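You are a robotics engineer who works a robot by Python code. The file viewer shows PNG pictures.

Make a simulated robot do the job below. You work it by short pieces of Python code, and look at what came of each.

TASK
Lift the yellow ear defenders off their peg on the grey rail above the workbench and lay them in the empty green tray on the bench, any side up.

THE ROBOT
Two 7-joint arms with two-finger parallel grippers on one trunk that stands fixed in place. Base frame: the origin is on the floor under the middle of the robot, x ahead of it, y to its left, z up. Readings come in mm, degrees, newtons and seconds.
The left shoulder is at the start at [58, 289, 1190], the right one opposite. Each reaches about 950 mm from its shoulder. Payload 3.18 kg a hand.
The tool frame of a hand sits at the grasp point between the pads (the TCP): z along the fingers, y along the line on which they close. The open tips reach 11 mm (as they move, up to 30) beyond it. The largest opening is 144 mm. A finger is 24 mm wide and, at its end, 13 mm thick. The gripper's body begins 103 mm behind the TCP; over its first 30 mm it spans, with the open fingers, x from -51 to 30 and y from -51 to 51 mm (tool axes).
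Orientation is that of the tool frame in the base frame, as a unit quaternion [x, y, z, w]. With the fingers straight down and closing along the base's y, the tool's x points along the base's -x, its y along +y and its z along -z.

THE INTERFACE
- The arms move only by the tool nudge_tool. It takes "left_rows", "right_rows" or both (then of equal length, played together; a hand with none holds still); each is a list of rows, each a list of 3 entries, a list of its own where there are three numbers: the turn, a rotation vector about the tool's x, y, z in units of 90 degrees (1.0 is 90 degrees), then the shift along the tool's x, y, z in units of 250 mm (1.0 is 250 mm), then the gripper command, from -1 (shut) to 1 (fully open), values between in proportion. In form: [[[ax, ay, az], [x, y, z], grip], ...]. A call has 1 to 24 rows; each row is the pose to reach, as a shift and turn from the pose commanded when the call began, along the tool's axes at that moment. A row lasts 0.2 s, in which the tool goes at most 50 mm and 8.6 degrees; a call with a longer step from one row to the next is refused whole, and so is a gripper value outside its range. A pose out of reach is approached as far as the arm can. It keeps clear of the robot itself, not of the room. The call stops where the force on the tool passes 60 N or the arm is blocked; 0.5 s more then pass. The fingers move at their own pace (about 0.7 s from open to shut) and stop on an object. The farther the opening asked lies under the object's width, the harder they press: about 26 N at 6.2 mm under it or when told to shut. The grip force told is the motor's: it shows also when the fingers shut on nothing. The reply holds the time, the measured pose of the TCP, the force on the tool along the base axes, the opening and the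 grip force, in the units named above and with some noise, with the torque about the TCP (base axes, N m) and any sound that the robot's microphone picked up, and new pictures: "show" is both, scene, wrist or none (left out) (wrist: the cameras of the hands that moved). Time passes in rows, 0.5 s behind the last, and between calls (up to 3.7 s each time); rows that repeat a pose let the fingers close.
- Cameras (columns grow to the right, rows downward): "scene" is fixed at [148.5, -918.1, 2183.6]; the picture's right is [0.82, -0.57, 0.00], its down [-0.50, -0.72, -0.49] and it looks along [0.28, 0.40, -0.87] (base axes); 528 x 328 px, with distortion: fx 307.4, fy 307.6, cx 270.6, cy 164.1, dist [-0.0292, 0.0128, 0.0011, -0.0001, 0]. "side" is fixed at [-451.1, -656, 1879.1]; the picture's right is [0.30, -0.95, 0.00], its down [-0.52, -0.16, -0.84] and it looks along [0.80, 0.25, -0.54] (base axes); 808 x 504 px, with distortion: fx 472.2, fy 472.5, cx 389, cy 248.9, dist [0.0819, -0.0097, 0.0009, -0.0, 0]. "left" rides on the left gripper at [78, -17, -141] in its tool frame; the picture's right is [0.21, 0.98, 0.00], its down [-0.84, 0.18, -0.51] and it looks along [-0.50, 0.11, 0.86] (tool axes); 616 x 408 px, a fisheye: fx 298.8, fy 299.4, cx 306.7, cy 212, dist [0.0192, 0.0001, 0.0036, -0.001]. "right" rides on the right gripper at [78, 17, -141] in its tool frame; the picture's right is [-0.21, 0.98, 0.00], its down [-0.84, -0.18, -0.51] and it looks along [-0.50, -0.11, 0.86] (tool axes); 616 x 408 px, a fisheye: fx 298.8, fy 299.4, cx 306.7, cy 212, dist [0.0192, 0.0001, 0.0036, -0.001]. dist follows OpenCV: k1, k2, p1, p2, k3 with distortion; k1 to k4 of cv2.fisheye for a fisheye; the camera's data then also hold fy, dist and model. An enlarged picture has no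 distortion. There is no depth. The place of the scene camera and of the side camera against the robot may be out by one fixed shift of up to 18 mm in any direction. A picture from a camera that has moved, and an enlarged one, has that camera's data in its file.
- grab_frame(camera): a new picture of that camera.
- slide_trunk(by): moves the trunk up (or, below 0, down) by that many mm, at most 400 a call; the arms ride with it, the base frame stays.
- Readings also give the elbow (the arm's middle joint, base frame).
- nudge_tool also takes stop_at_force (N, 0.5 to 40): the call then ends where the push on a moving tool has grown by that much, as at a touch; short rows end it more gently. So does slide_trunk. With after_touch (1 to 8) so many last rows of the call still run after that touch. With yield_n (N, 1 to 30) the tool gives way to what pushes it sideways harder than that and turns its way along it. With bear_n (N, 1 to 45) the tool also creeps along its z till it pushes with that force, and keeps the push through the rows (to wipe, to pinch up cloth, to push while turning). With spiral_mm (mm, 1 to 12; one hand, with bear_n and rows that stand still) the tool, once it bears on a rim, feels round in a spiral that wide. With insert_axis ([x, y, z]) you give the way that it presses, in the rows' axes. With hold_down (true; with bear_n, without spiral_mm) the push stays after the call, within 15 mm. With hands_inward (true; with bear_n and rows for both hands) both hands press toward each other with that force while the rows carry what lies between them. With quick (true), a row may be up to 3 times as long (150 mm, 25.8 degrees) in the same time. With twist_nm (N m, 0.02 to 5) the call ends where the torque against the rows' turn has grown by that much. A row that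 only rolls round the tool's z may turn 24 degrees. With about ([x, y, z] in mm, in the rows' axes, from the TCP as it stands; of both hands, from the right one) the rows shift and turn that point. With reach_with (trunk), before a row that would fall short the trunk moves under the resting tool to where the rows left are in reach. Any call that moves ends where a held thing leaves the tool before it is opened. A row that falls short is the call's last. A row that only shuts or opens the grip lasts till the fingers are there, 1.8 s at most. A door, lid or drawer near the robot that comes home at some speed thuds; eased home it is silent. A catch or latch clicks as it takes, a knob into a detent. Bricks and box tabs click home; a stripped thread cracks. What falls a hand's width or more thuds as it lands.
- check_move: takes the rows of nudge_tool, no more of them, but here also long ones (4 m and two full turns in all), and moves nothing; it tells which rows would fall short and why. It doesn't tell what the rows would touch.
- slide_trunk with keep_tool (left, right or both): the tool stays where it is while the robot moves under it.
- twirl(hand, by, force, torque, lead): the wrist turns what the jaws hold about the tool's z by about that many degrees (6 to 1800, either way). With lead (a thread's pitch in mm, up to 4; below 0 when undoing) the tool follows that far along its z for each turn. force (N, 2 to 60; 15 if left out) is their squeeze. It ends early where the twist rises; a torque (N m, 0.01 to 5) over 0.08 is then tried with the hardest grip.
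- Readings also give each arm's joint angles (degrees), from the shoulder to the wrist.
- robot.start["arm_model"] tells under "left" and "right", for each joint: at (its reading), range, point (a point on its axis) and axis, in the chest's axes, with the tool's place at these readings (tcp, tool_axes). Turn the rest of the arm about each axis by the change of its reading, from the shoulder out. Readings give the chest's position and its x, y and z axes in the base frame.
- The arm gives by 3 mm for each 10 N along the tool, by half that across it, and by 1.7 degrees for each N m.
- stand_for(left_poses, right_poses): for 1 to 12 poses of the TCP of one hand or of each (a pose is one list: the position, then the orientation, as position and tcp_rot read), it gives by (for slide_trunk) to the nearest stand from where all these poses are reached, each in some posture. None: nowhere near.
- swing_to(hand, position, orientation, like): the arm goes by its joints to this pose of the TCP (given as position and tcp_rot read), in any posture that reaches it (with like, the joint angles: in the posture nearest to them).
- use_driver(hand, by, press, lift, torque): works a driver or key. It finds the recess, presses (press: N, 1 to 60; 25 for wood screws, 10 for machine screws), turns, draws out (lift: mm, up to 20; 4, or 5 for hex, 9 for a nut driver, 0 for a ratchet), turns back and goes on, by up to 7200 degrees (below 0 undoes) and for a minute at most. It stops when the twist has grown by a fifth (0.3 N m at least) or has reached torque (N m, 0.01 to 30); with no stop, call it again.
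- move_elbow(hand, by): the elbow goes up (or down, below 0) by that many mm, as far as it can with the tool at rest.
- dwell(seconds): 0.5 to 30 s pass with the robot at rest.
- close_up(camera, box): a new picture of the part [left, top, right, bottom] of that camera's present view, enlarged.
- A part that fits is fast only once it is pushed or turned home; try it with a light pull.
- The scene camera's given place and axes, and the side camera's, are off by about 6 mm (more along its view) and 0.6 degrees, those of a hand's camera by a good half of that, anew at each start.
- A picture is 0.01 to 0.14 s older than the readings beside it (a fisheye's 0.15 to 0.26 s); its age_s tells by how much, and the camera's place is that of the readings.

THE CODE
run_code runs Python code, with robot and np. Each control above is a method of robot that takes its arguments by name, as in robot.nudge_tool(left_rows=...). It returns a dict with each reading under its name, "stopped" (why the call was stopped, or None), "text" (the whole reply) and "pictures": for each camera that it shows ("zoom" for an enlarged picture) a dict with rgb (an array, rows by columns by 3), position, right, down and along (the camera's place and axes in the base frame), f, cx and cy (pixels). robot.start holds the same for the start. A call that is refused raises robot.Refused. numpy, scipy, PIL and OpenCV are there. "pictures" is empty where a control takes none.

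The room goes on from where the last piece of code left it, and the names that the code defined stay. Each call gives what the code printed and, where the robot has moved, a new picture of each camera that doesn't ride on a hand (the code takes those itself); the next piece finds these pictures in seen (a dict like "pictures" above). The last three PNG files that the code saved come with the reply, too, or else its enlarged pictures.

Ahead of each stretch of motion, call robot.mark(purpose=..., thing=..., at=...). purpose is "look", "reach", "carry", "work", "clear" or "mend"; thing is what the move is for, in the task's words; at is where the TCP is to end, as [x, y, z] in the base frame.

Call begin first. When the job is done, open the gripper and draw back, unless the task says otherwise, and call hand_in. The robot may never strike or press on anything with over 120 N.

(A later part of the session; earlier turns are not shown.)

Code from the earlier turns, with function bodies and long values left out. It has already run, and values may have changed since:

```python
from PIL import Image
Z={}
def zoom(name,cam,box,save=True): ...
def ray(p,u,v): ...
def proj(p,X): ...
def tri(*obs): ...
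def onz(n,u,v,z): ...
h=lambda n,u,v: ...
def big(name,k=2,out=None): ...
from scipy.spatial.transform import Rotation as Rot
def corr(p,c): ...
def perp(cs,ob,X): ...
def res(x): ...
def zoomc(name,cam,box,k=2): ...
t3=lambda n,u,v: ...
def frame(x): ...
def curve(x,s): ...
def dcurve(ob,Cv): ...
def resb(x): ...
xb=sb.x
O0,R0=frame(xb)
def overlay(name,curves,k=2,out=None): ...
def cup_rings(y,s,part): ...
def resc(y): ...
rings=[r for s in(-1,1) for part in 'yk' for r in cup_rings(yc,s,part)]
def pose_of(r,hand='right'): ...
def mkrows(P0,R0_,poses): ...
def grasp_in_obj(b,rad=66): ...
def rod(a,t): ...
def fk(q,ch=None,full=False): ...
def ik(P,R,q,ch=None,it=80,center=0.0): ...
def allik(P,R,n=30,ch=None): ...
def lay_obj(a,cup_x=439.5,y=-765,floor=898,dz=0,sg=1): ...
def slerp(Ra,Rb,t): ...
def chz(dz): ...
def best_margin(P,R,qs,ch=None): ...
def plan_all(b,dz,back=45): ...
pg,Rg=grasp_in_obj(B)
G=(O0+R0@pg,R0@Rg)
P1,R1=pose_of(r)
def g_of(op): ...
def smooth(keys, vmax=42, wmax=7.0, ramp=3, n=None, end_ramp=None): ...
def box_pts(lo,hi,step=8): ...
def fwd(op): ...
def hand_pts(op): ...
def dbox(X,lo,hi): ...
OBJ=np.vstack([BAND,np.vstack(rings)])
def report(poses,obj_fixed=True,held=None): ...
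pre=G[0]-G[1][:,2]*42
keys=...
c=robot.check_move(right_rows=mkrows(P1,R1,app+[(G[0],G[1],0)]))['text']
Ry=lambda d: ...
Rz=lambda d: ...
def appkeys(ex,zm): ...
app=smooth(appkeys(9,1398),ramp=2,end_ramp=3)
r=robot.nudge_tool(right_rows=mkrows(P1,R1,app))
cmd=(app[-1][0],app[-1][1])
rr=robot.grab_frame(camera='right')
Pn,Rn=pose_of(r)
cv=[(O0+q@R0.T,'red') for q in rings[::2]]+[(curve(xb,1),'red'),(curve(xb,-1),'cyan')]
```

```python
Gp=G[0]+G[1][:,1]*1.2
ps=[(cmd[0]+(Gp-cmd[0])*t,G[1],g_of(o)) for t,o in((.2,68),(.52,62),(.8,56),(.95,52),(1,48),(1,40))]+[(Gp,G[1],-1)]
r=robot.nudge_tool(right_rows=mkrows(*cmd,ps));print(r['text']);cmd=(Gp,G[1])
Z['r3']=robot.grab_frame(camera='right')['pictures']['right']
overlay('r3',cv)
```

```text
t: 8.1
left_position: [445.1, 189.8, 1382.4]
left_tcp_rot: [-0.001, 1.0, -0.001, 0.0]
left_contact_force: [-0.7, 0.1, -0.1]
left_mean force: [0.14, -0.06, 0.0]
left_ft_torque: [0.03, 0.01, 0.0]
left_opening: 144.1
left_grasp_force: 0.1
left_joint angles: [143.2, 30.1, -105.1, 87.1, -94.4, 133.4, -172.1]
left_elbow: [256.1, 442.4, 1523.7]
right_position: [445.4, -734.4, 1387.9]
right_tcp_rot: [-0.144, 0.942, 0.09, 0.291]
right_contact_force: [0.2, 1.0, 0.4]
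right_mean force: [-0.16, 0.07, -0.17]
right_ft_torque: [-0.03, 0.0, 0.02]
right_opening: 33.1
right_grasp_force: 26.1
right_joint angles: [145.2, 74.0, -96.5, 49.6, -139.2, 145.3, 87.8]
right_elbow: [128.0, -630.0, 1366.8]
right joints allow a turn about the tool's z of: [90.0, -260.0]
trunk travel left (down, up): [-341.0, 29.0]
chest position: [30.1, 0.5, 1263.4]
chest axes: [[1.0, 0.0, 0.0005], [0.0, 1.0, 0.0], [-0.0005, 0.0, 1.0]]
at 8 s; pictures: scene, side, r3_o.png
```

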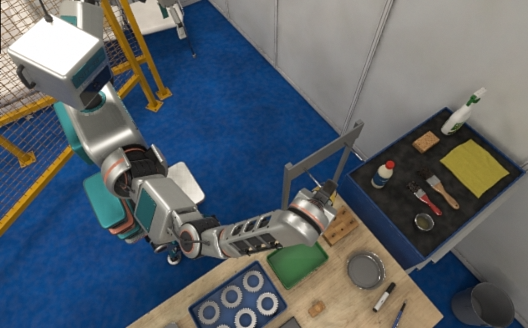

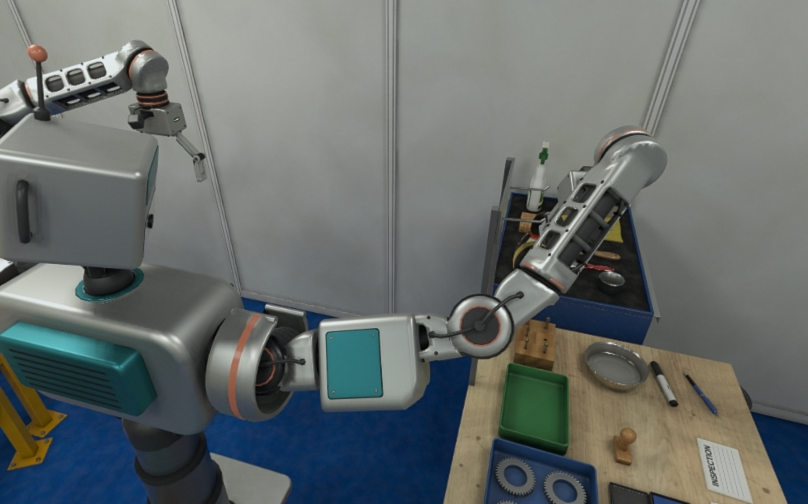

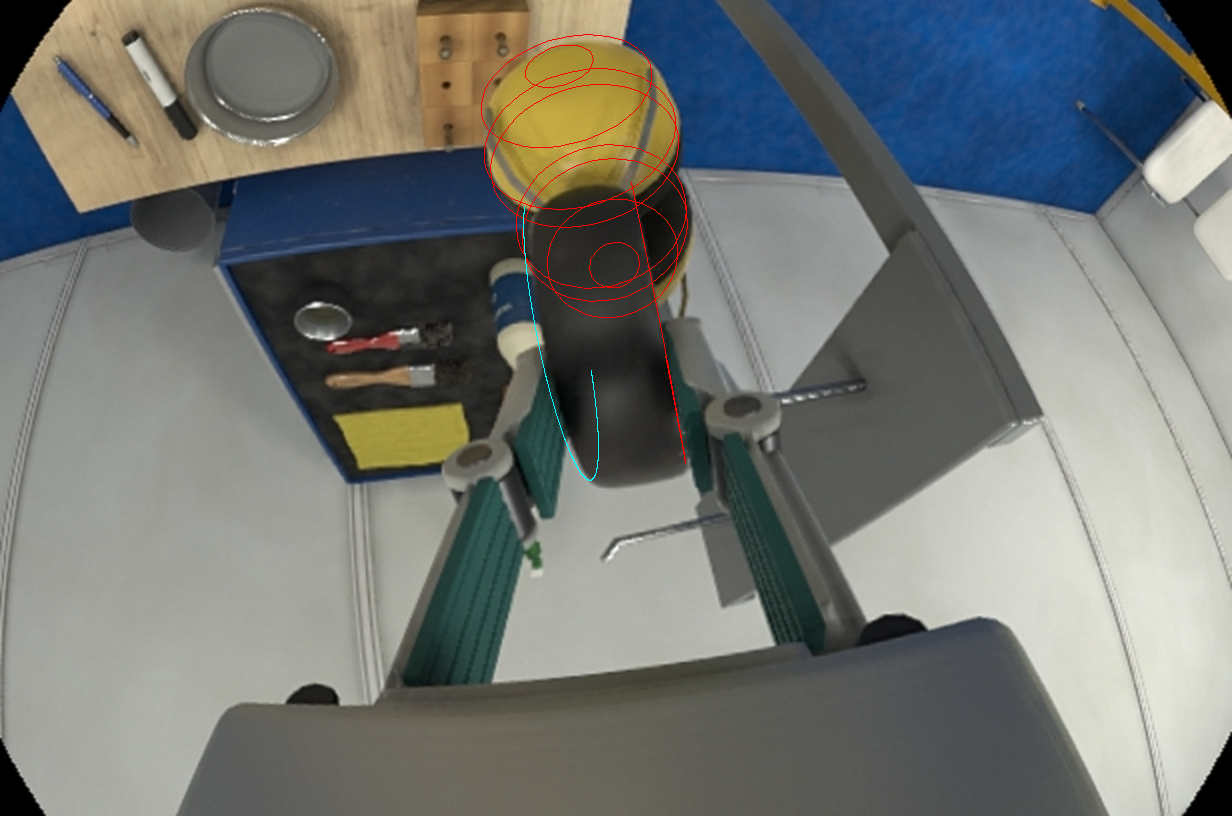

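```python
held=(O0+OBJ@R0.T-Gp)@G[1]
ps=[(Gp+np.array(d,float),G[1],-1) for d in([0,0,4],[0,0,12],[-1,-4,18],[-5,-16,19],[-11,-31,16],[-16,-41,11],[-18,-45,8])]
report([(p,R,g_of(34)) for p,R,g in ps],False,held)
c=robot.check_move(right_rows=mkrows(*cmd,ps))['text'];print(c)
if 'every row is in reach' in c:
    Ol,Rl_=lay_obj(17,sg=-1);L=(Ol+Rl_@pg,Rl_@Rg)
    robot.mark(purpose='carry',thing='yellow ear defenders',at=[float(v) for v in L[0]])
    r=robot.nudge_tool(right_rows=mkrows(*cmd,ps));print(r['text']);cmd=ps[-1][:2]
    Z['r4']=robot.grab_frame(camera='right')['pictures']['right']
    Pn,Rn=pose_of(r)
    def cvs(O,R): return [(O+q@R.T,'red') for q in rings[::2]]+[(O+(curve(xb,1)-O0)@R0@R.T,'red'),(O+(curve(xb,-1)-O0)@R0@R.T,'cyan')]
    oT,RT=G[1].T@(O0-Gp),G[1].T@R0
    overlay('r4',cvs(Pn+Rn@oT,Rn@RT))
```

```text
[ 446. -735. 1391.] 34 post:78 rail:71 peg:13 blue:459 block:389 | post:59 rail:60 peg:2 blue:321 block:231 zmin 1202
[ 446. -735. 1399.] 34 post:78 rail:71 peg:13 blue:466 block:397 | post:59 rail:60 peg:10 blue:327 block:239 zmin 1210
[ 445. -739. 1405.] 34 post:82 rail:75 peg:14 blue:472 block:403 | post:63 rail:64 peg:15 blue:332 block:245 zmin 1216
[ 441. -751. 1406.] 34 post:93 rail:87 peg:20 blue:471 block:405 | post:73 rail:76 peg:15 blue:331 block:246 zmin 1217
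[ 435. -766. 1403.] 34 post:108 rail:102 peg:30 blue:466 block:403 | post:84 rail:90 peg:17 blue:325 block:244 zmin 1214
[ 430. -776. 1398.] 34 post:117 rail:112 peg:39 blue:459 block:399 | post:91 rail:101 peg:21 blue:318 block:240 zmin 1209
[ 428. -780. 1395.] 34 post:121 rail:116 peg:43 blue:456 block:397 | post:94 rail:105 peg:24 blue:314 block:237 zmin 1206
every row is in reach
t: 10.1
left_position: [445.1, 189.5, 1382.4]
left_tcp_rot: [-0.001, 1.0, -0.001, 0.0]
left_contact_force: [-0.8, 0.8, 0.4]
left_ft_torque: [0.0, 0.0, -0.04]
left_opening: 144.1
left_grasp_force: 0.0
left_joint angles: [143.2, 30.1, -105.0, 87.1, -94.4, 133.4, -172.1]
left_elbow: [256.1, 442.4, 1523.7]
right_position: [427.9, -780.9, 1396.6]
right_tcp_rot: [-0.144, 0.942, 0.088, 0.29]
right_contact_force: [0.6, -0.7, -1.8]
right_ft_torque: [-0.09, 0.1, -0.02]
right_opening: 33.1
right_grasp_force: 26.3
right_joint angles: [149.2, 65.4, -104.9, 26.6, -143.1, 149.2, 68.8]
right_elbow: [145.8, -608.4, 1411.5]
right joints allow a turn about the tool's z of: [110.0, -250.0]
trunk travel left (down, up): [-341.0, 29.0]
chest position: [30.2, 0.2, 1263.4]
chest axes: [[1.0, 0.0, 0.0004], [0.0, 1.0, 0.0002], [-0.0004, -0.0002, 1.0]]
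at 10 s; pictures: scene, side, r4_o.png
```

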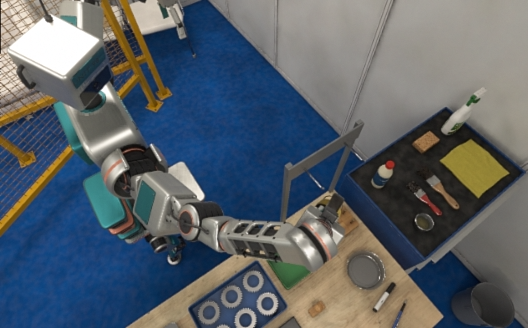

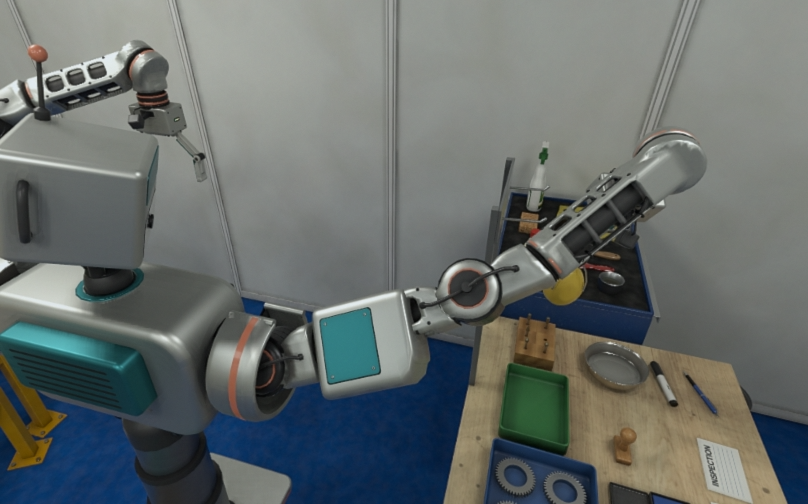

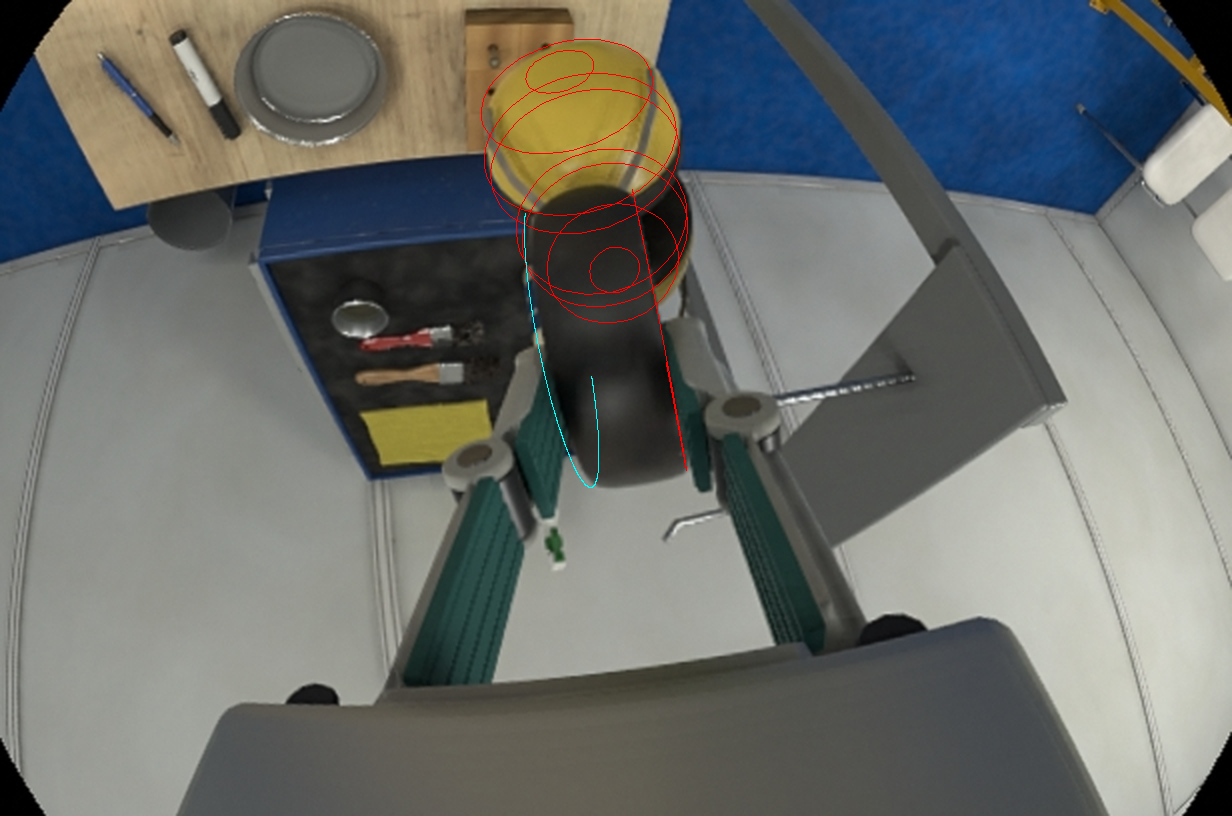

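```python
def tool_from_obj(O,R): 
    Rt=R@RT.T;return O-Rt@oT,Rt
Oc,Rc=cmd[0]+cmd[1]@oT,cmd[1]@RT
e0=Rot.from_matrix(Rc).as_euler('ZXY',degrees=True);Ol,Rl_=lay_obj(17,sg=-1);e1=Rot.from_matrix(Rl_).as_euler('ZXY',degrees=True);print(e0,e1)
L=tool_from_obj(Ol,Rl_);print(L)
def carry(fy,ft,pts):
    keys=[(cmd[0],cmd[1],0)]
    for a_,b_,p in zip(fy,ft,pts):
        e=e0+(e1-e0)*[a_,b_,b_];keys.append((np.array(p,float),Rot.from_euler('ZXY',e,degrees=True).as_matrix()@RT.T,0))
    return smooth(keys,vmax=38,wmax=7,ramp=2,end_ramp=3)
car=carry([.15,.45,.78,1],[.25,.55,.82,1],[[398,-790,1320],[362,-797,1220],[330,-800,1125],L[0]+[0,0,62]])
print(len(car));report([(p,R,g_of(34)) for p,R,g in car],False,held)
print(robot.check_move(right_rows=mkrows(*cmd,car+[(L[0],L[1],-1),(L[0]-L[1][:,2]*40,L[1],0),(L[0]-L[1][:,2]*45+[0,0,120],L[1],0)]))['text'])
q=np.array(r['right_joint angles'])
for P,R,g in car:
    q,e=ik(P,R,q,None,30,center=.2);q,e=ik(P,R,q);print(np.round(q),round(e,1),np.round(fk(q,None,True)[2][[3,5]]).tolist())
```

```text
[18.93  4.85 -2.02] [ 90. -73.   0.]
(array([ 305.89, -800.95,  979.74]), array([[ 0.52, -0.29,  0.8 ],
       [-0.84,  0.  ,  0.54],
       [-0.16, -0.96, -0.25]]))
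18
[ 425. -781. 1387.] 34 post:123 rail:118 peg:47 blue:447 block:391 | post:98 rail:107 peg:23 blue:307 block:230 zmin 1198
[ 419. -783. 1372.] 34 post:126 rail:121 peg:55 blue:428 block:379 | post:106 rail:111 peg:24 blue:293 block:216 zmin 1183
[ 409. -786. 1349.] 34 post:130 rail:126 peg:74 blue:401 block:362 | post:118 rail:116 peg:38 blue:274 block:196 zmin 1162
[ 400. -789. 1326.] 34 post:131 rail:127 peg:96 blue:373 block:343 | post:123 rail:123 peg:59 blue:256 block:177 zmin 1141
[ 392. -792. 1303.] 34 post:139 rail:135 peg:117 blue:347 block:324 | post:121 rail:132 peg:81 blue:240 block:158 zmin 1122
[ 383. -794. 1281.] 34 post:144 rail:147 peg:132 blue:322 block:307 | post:119 rail:143 peg:101 blue:228 block:142 zmin 1105
[ 376. -795. 1259.] 34 post:148 rail:161 peg:145 blue:299 block:291 | post:118 rail:154 peg:119 blue:219 block:127 zmin 1090
[ 368. -796. 1238.] 34 post:153 rail:176 peg:156 blue:277 block:277 | post:116 rail:167 peg:138 blue:212 block:114 zmin 1076
[ 361. -797. 1217.] 34 post:157 rail:187 peg:169 blue:255 block:264 | post:114 rail:179 peg:157 blue:205 block:101 zmin 1063
[ 354. -798. 1198.] 34 post:161 rail:197 peg:187 blue:235 block:252 | post:111 rail:191 peg:177 blue:200 block:90 zmin 1051
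[ 347. -799. 1178.] 34 post:165 rail:210 peg:206 blue:216 block:242 | post:109 rail:203 peg:197 blue:196 block:81 zmin 1040
[ 341. -799. 1158.] 34 post:169 rail:228 peg:224 blue:196 block:233 | post:107 rail:217 peg:218 blue:191 block:72 zmin 1029
[ 333. -800. 1136.] 34 post:171 rail:250 peg:246 blue:172 block:224 | post:104 rail:234 peg:241 blue:185 block:63 zmin 1017
[ 326. -800. 1111.] 34 post:171 rail:273 peg:269 blue:144 block:216 | post:102 rail:255 peg:268 blue:165 block:54 zmin 1002
[ 318. -801. 1084.] 34 post:173 rail:294 peg:295 blue:115 block:210 | post:99 rail:279 peg:294 blue:139 block:48 zmin 986
[ 312. -801. 1063.] 34 post:174 rail:311 peg:315 blue:93 block:208 | post:91 rail:298 peg:307 blue:118 block:47 zmin 973
[ 308. -801. 1049.] 34 post:176 rail:323 peg:329 blue:78 block:208 | post:86 rail:311 peg:316 blue:103 block:48 zmin 964
[ 306. -801. 1042.] 34 post:177 rail:329 peg:336 blue:69 block:207 | post:84 rail:317 peg:321 blue:96 block:49 zmin 960
every row is in reach
[ 155.   69. -113.   35. -134.  143.   75.] 0.0 [[127.0, -618.0, 1398.0], [292.0, -839.0, 1592.0]]
[ 153.   76. -105.   45. -140.  143.   76.] 0.0 [[111.0, -633.0, 1365.0], [282.0, -832.0, 1577.0]]
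[ 143.   83.  -90.   56. -146.  142.   75.] 0.0 [[95.0, -645.0, 1323.0], [267.0, -823.0, 1553.0]]
[ 123.   89.  -69.   65. -144.  138.   74.] 0.0 [[75.0, -651.0, 1292.0], [252.0, -816.0, 1527.0]]
[  89.   96.  -45.   71. -126.  123.   78.] 0.0 [[32.0, -652.0, 1285.0], [237.0, -813.0, 1500.0]]
[ 70. 107. -43.  76. -99. 100.  80.] 0.0 [[-25.0, -642.0, 1314.0], [221.0, -812.0, 1471.0]]
[ 69. 113. -51.  80. -86.  88.  75.] 0.0 [[-55.0, -632.0, 1324.0], [204.0, -814.0, 1441.0]]
[ 72. 116. -59.  82. -78.  81.  67.] 0.0 [[-74.0, -627.0, 1320.0], [188.0, -819.0, 1411.0]]
[ 76. 118. -66.  83. -72.  76.  58.] 0.0 [[-88.0, -623.0, 1310.0], [172.0, -826.0, 1381.0]]
[ 80. 119. -73.  83. -67.  74.  47.] 0.0 [[-97.0, -621.0, 1298.0], [158.0, -836.0, 1350.0]]
[ 83. 120. -79.  82. -60.  73.  35.] 0.0 [[-102.0, -620.0, 1288.0], [145.0, -848.0, 1319.0]]
[ 84. 120. -85.  79. -53.  74.  21.] 0.0 [[-102.0, -620.0, 1280.0], [134.0, -862.0, 1286.0]]
[ 85. 119. -91.  75. -45.  76.   6.] 0.0 [[-96.0, -623.0, 1276.0], [124.0, -877.0, 1250.0]]
[ 83. 116. -97.  69. -36.  81. -11.] 0.0 [[-83.0, -628.0, 1275.0], [116.0, -894.0, 1211.0]]
[  78.  112. -105.   62.  -26.   90.  -29.] 0.0 [[-57.0, -637.0, 1276.0], [109.0, -911.0, 1169.0]]
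[  66.  106. -109.   54.  -14.  101.  -47.] 0.0 [[-19.0, -646.0, 1282.0], [106.0, -924.0, 1136.0]]
[  45.  100. -104.   48.   -4.  112.  -62.] 0.0 [[21.0, -652.0, 1281.0], [105.0, -933.0, 1114.0]]
[ 28.  97. -96.  45.   0. 119. -70.] 0.0 [[40.0, -653.0, 1273.0], [105.0, -938.0, 1103.0]]
at 10 s; pictures: scene, side
```

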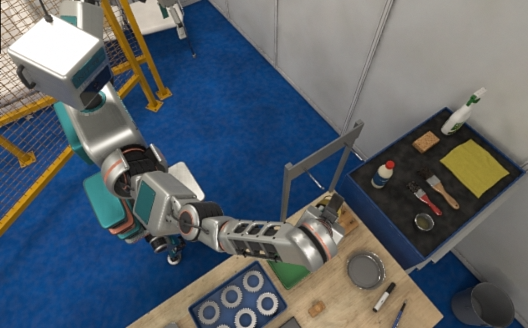

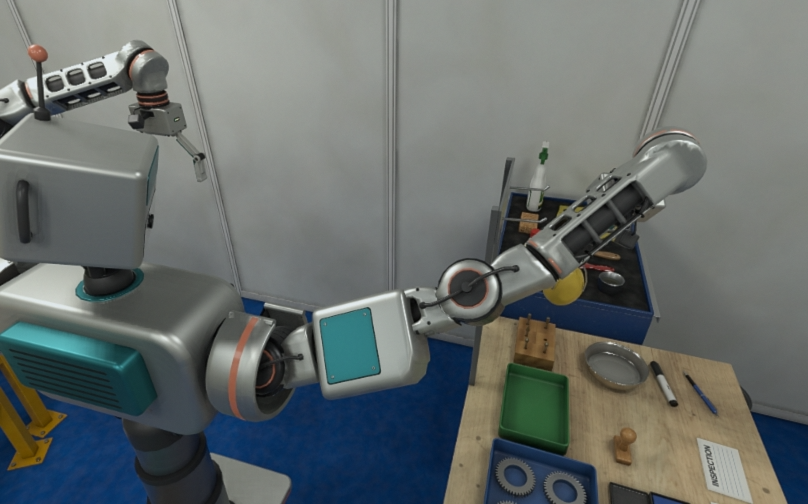

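```python
Z['l1']=robot.grab_frame(camera='left')['pictures']['left']
def gridc(z): 
    return [(np.array([[x,y,z] for y in np.linspace(-1050,-850,9)]),'red') for x in(0,100,200)]+[(np.array([[x,y,z] for x in np.linspace(0,200,9)]),'red') for y in(-1050,-950,-850)]
cvv=gridc(895)+[(np.array([[105,-938,z] for z in(895,985,1100)]),'cyan')]
overlay('r0',cvv,k=5,out='a');Image.open('a.png').crop((0,0,900,800)).save('a.png')
overlay('l1',cvv,k=2,out='b')
```

```text
at 10 s; pictures: a.png, b.png
```

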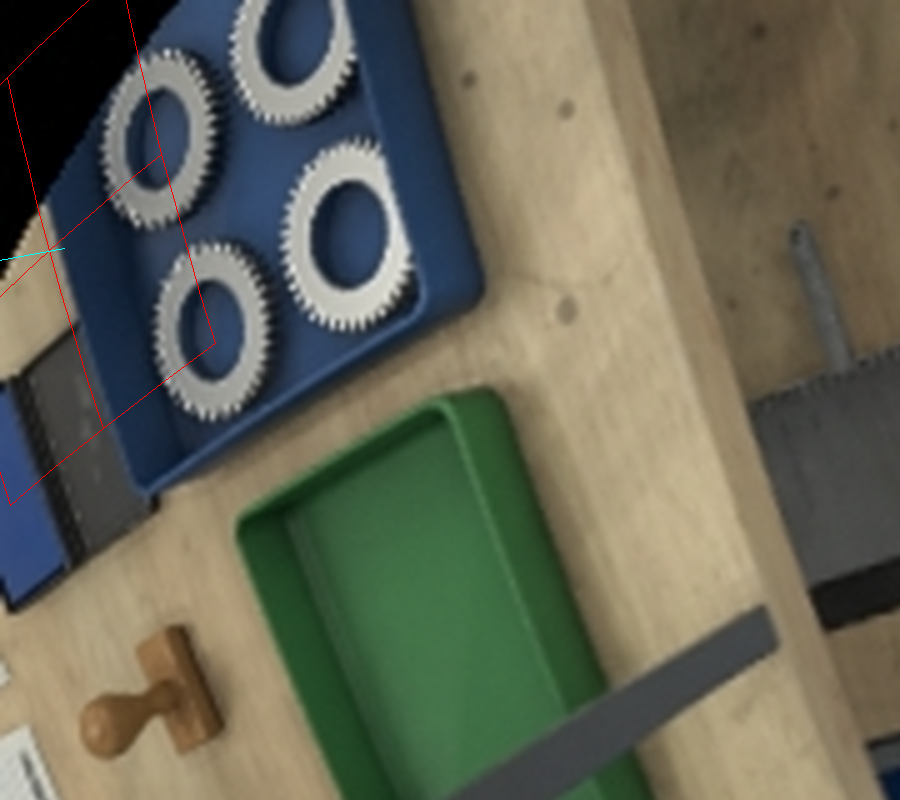

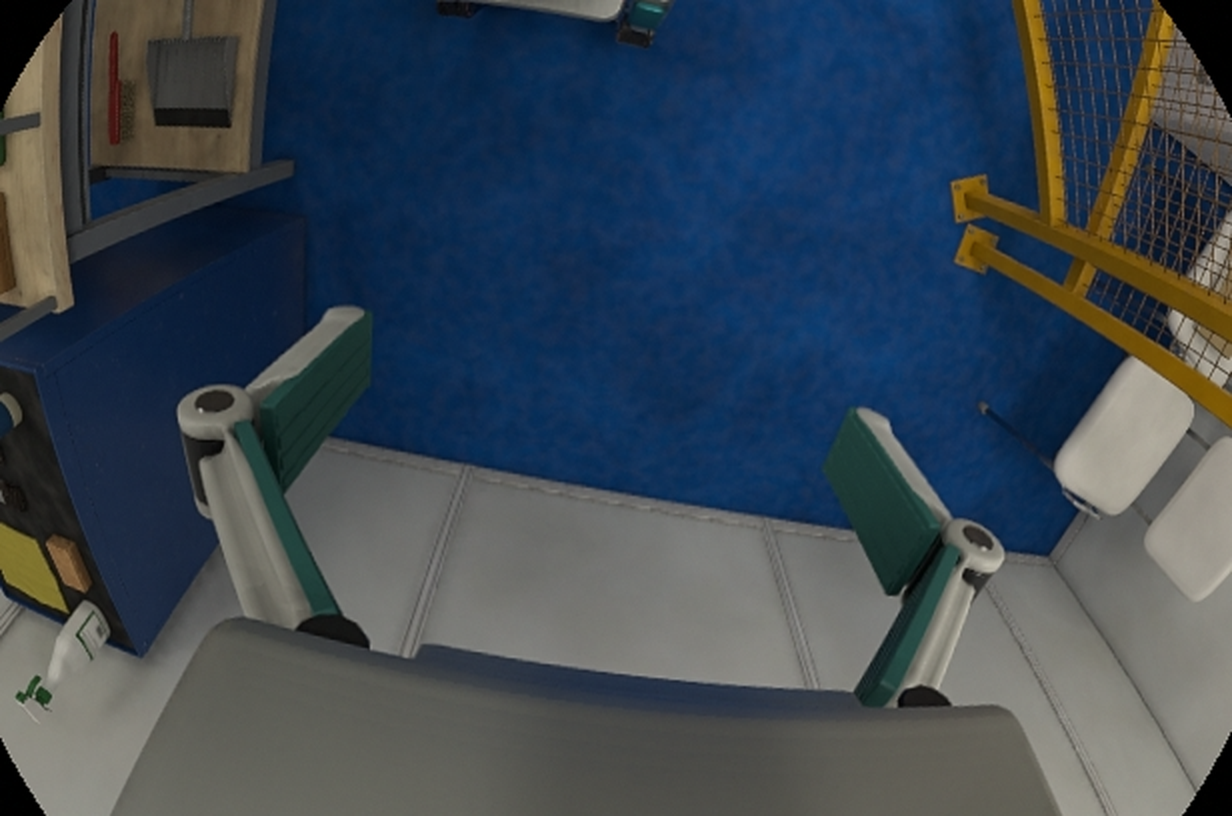

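```python
robot.mark(purpose='carry',thing='yellow ear defenders',at=[float(v) for v in L[0]])
r=robot.nudge_tool(right_rows=mkrows(*cmd,car));print(r['text']);cmd=car[-1][:2]
Z['r5']=robot.grab_frame(camera='right')['pictures']['right']
Pn,Rn=pose_of(r);print(Pn-cmd[0],Rot.from_matrix(cmd[1].T@Rn).as_rotvec(degrees=True))
tray=[(np.array([[289.5,-693.2,933],[491.5,-693.2,933],[491.5,-836.5,933],[289.5,-836.5,933],[289.5,-693.2,933]]),'yellow')]
def dense(c,n=20): return np.vstack([np.linspace(c[i],c[i+1],n) for i in range(len(c)-1)])
tray=[(dense(tray[0][0]),'yellow')]
cvn=cvs(Pn+Rn@oT,Rn@RT)+tray
overlay('r5',cvn)
zoomc('h1','side',[480,330,600,460],0);zoomc('h2','scene',[255,220,340,305],0)
overlay('h1',cvn);overlay('h2',cvn,3)
```

```text
t: 14.3
left_position: [445.3, 189.6, 1382.3]
left_tcp_rot: [-0.001, 1.0, -0.001, 0.0]
left_contact_force: [0.0, 0.2, -0.4]
left_ft_torque: [0.01, 0.0, 0.02]
left_opening: 144.1
left_grasp_force: 0.0
left_joint angles: [143.2, 30.1, -105.0, 87.1, -94.4, 133.4, -172.1]
left_elbow: [256.1, 442.4, 1523.7]
right_position: [305.9, -801.8, 1043.5]
right_tcp_rot: [0.666, -0.427, 0.241, -0.561]
right_contact_force: [0.4, 0.5, -2.0]
right_ft_torque: [-0.06, 0.18, 0.03]
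right_opening: 33.1
right_grasp_force: 25.8
right_joint angles: [152.3, 119.3, -119.0, 45.6, -97.2, 124.9, -36.0]
right_elbow: [-6.8, -619.8, 1118.0]
right joints allow a turn about the tool's z of: [210.0, -130.0]
trunk travel left (down, up): [-341.0, 29.0]
chest position: [30.3, 0.3, 1263.4]
chest axes: [[1.0, 0.0, 0.0003], [0.0, 1.0, 0.0002], [-0.0003, -0.0002, 1.0]]
[ 0.01 -0.85  1.76] [-0.46  0.17 -0.01]
at 14 s; pictures: scene, side, r5_o.png, h1_o.png, h2_o.png
```

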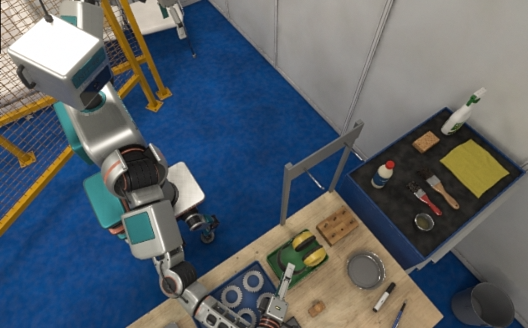

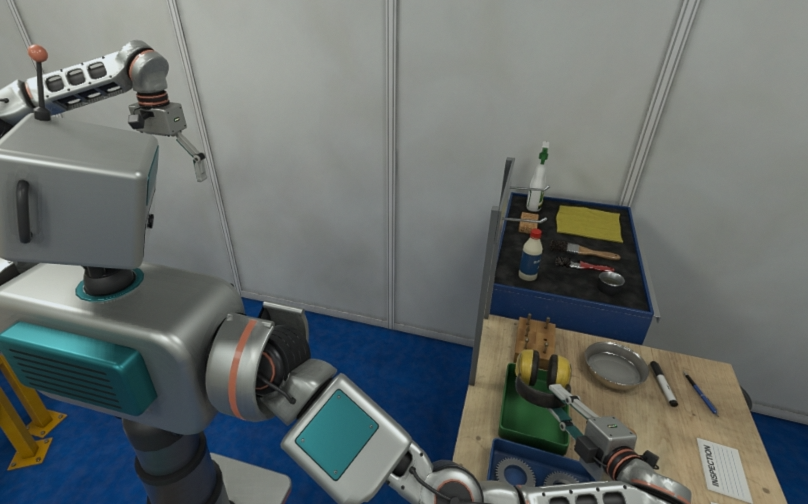

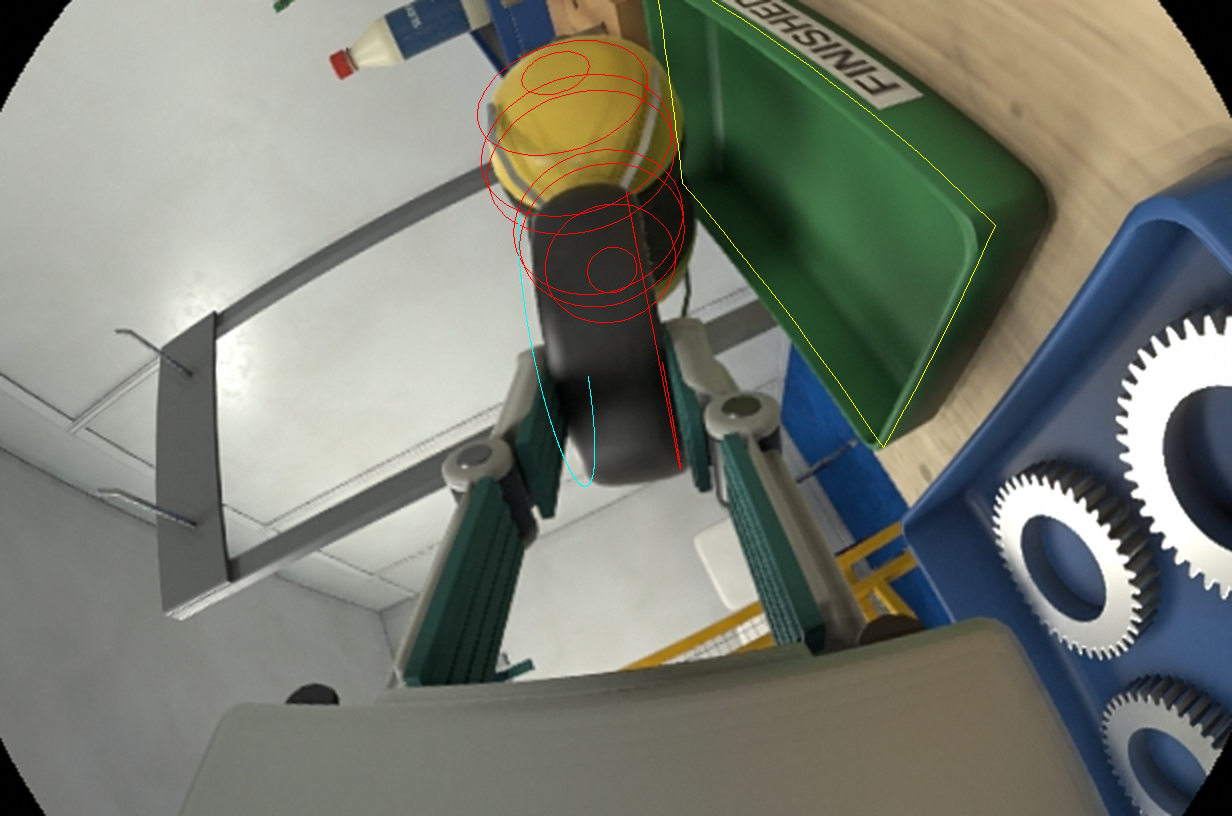

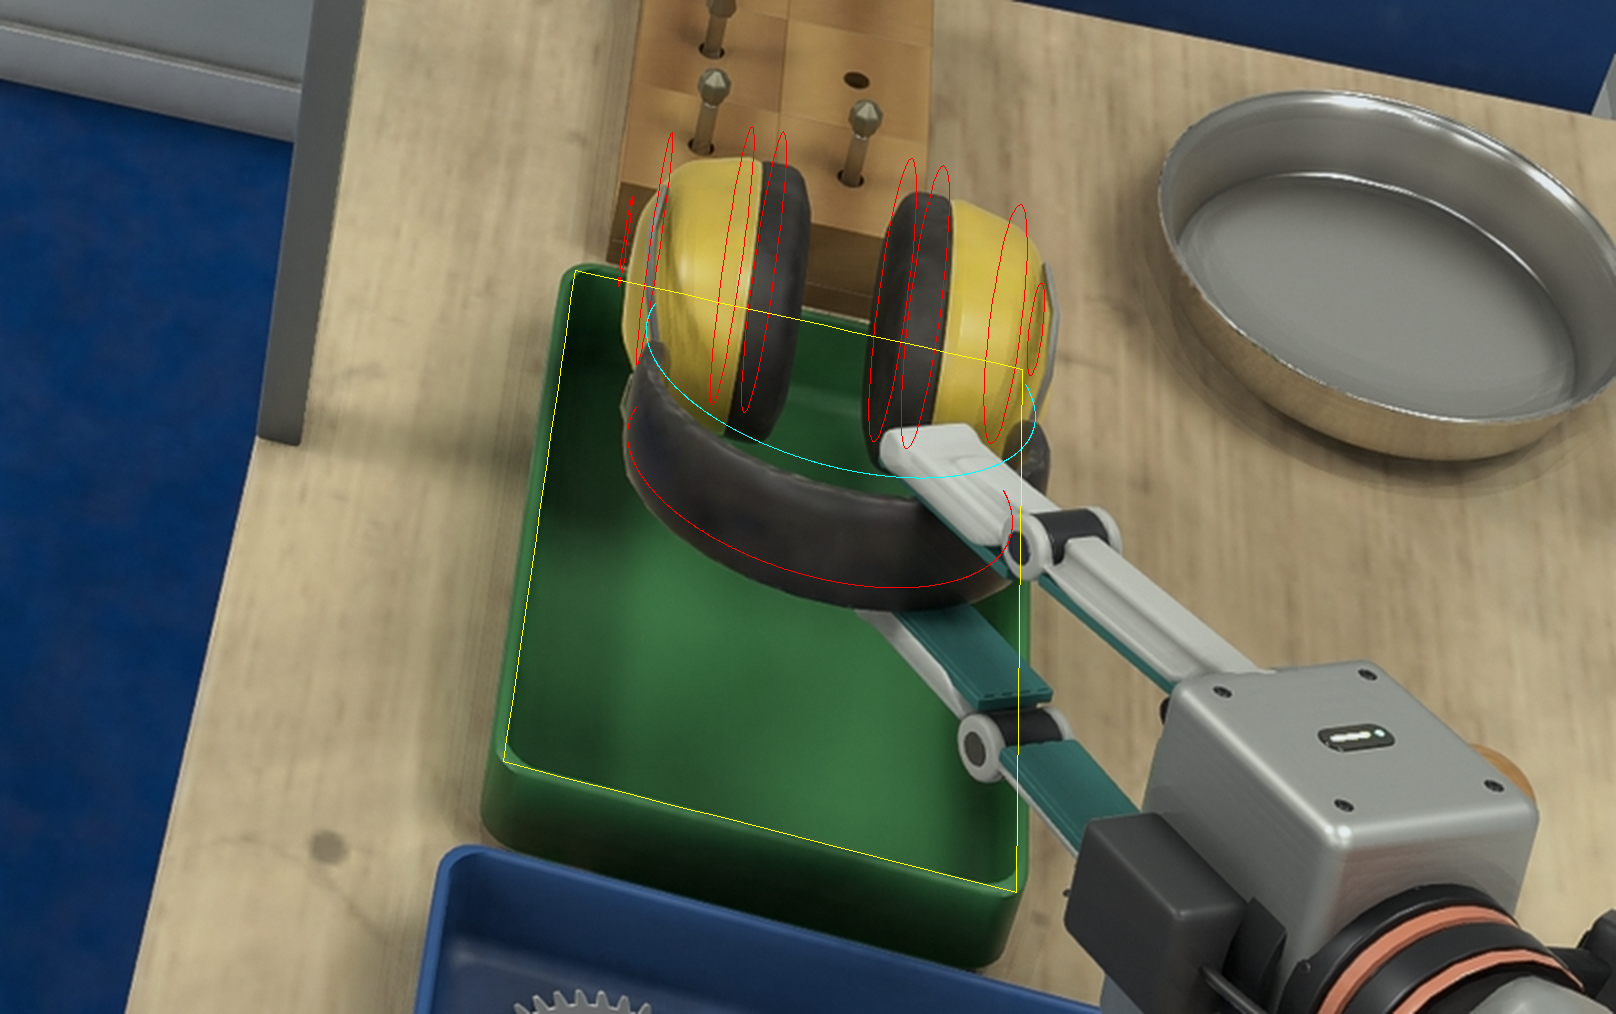

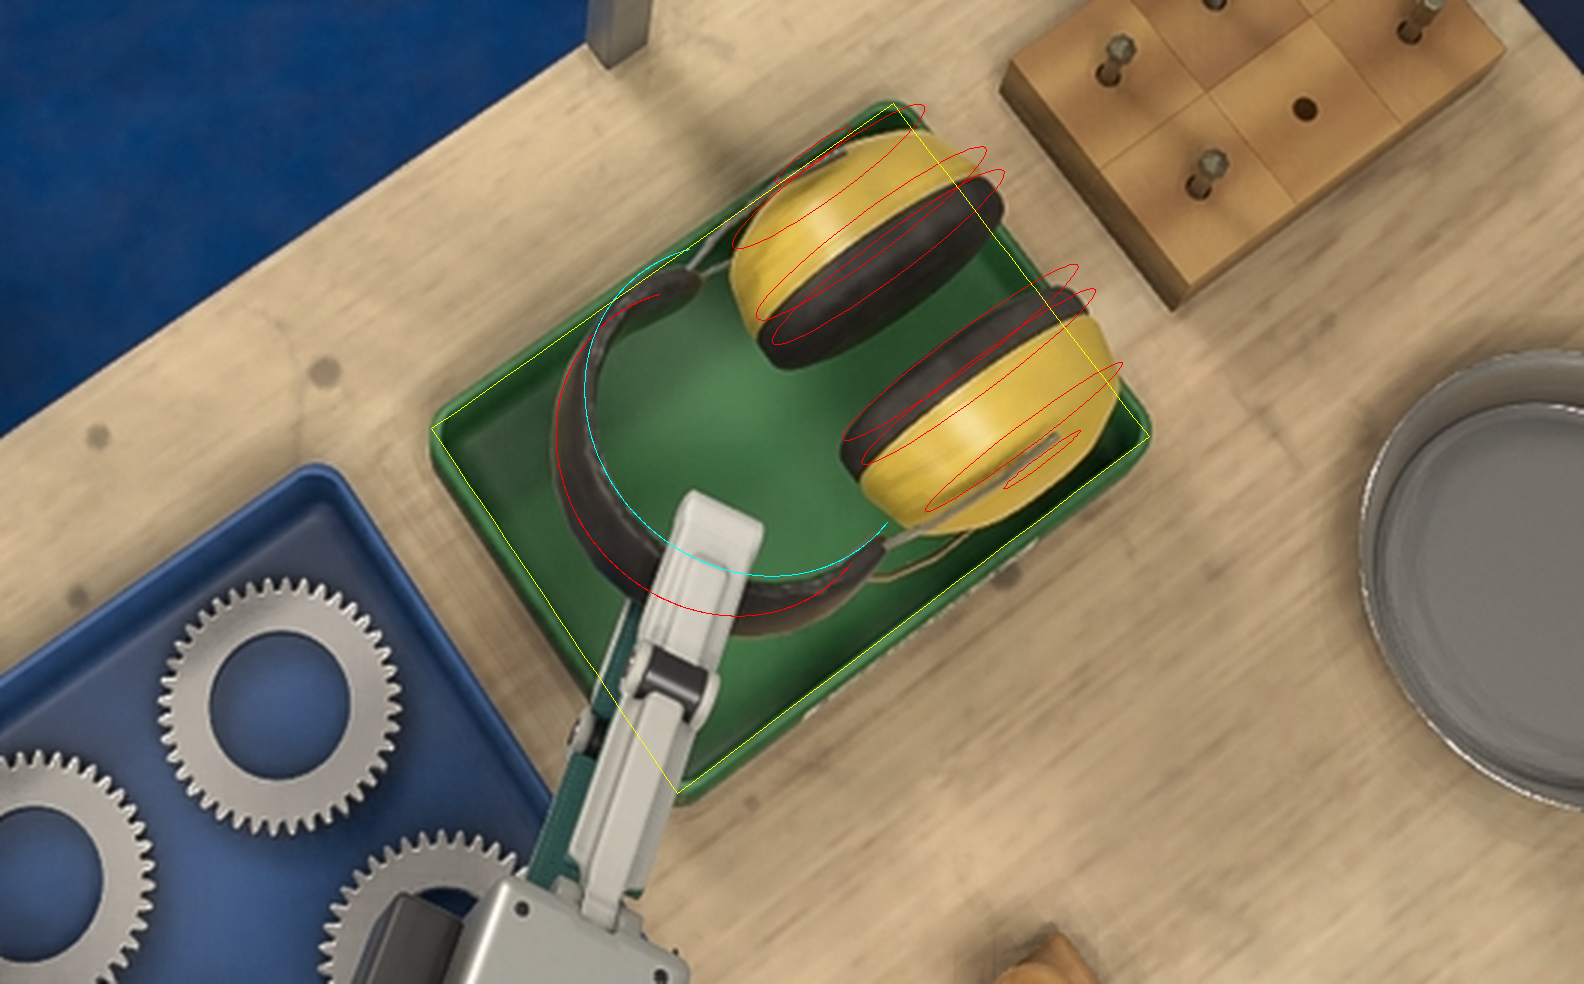

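```python
zoomc('e1','scene',[120,250,260,328],2)
big('h1',2);big('h2',3)
```

```text
at 14 s; pictures: e1.png, h1.png, h2.png
```

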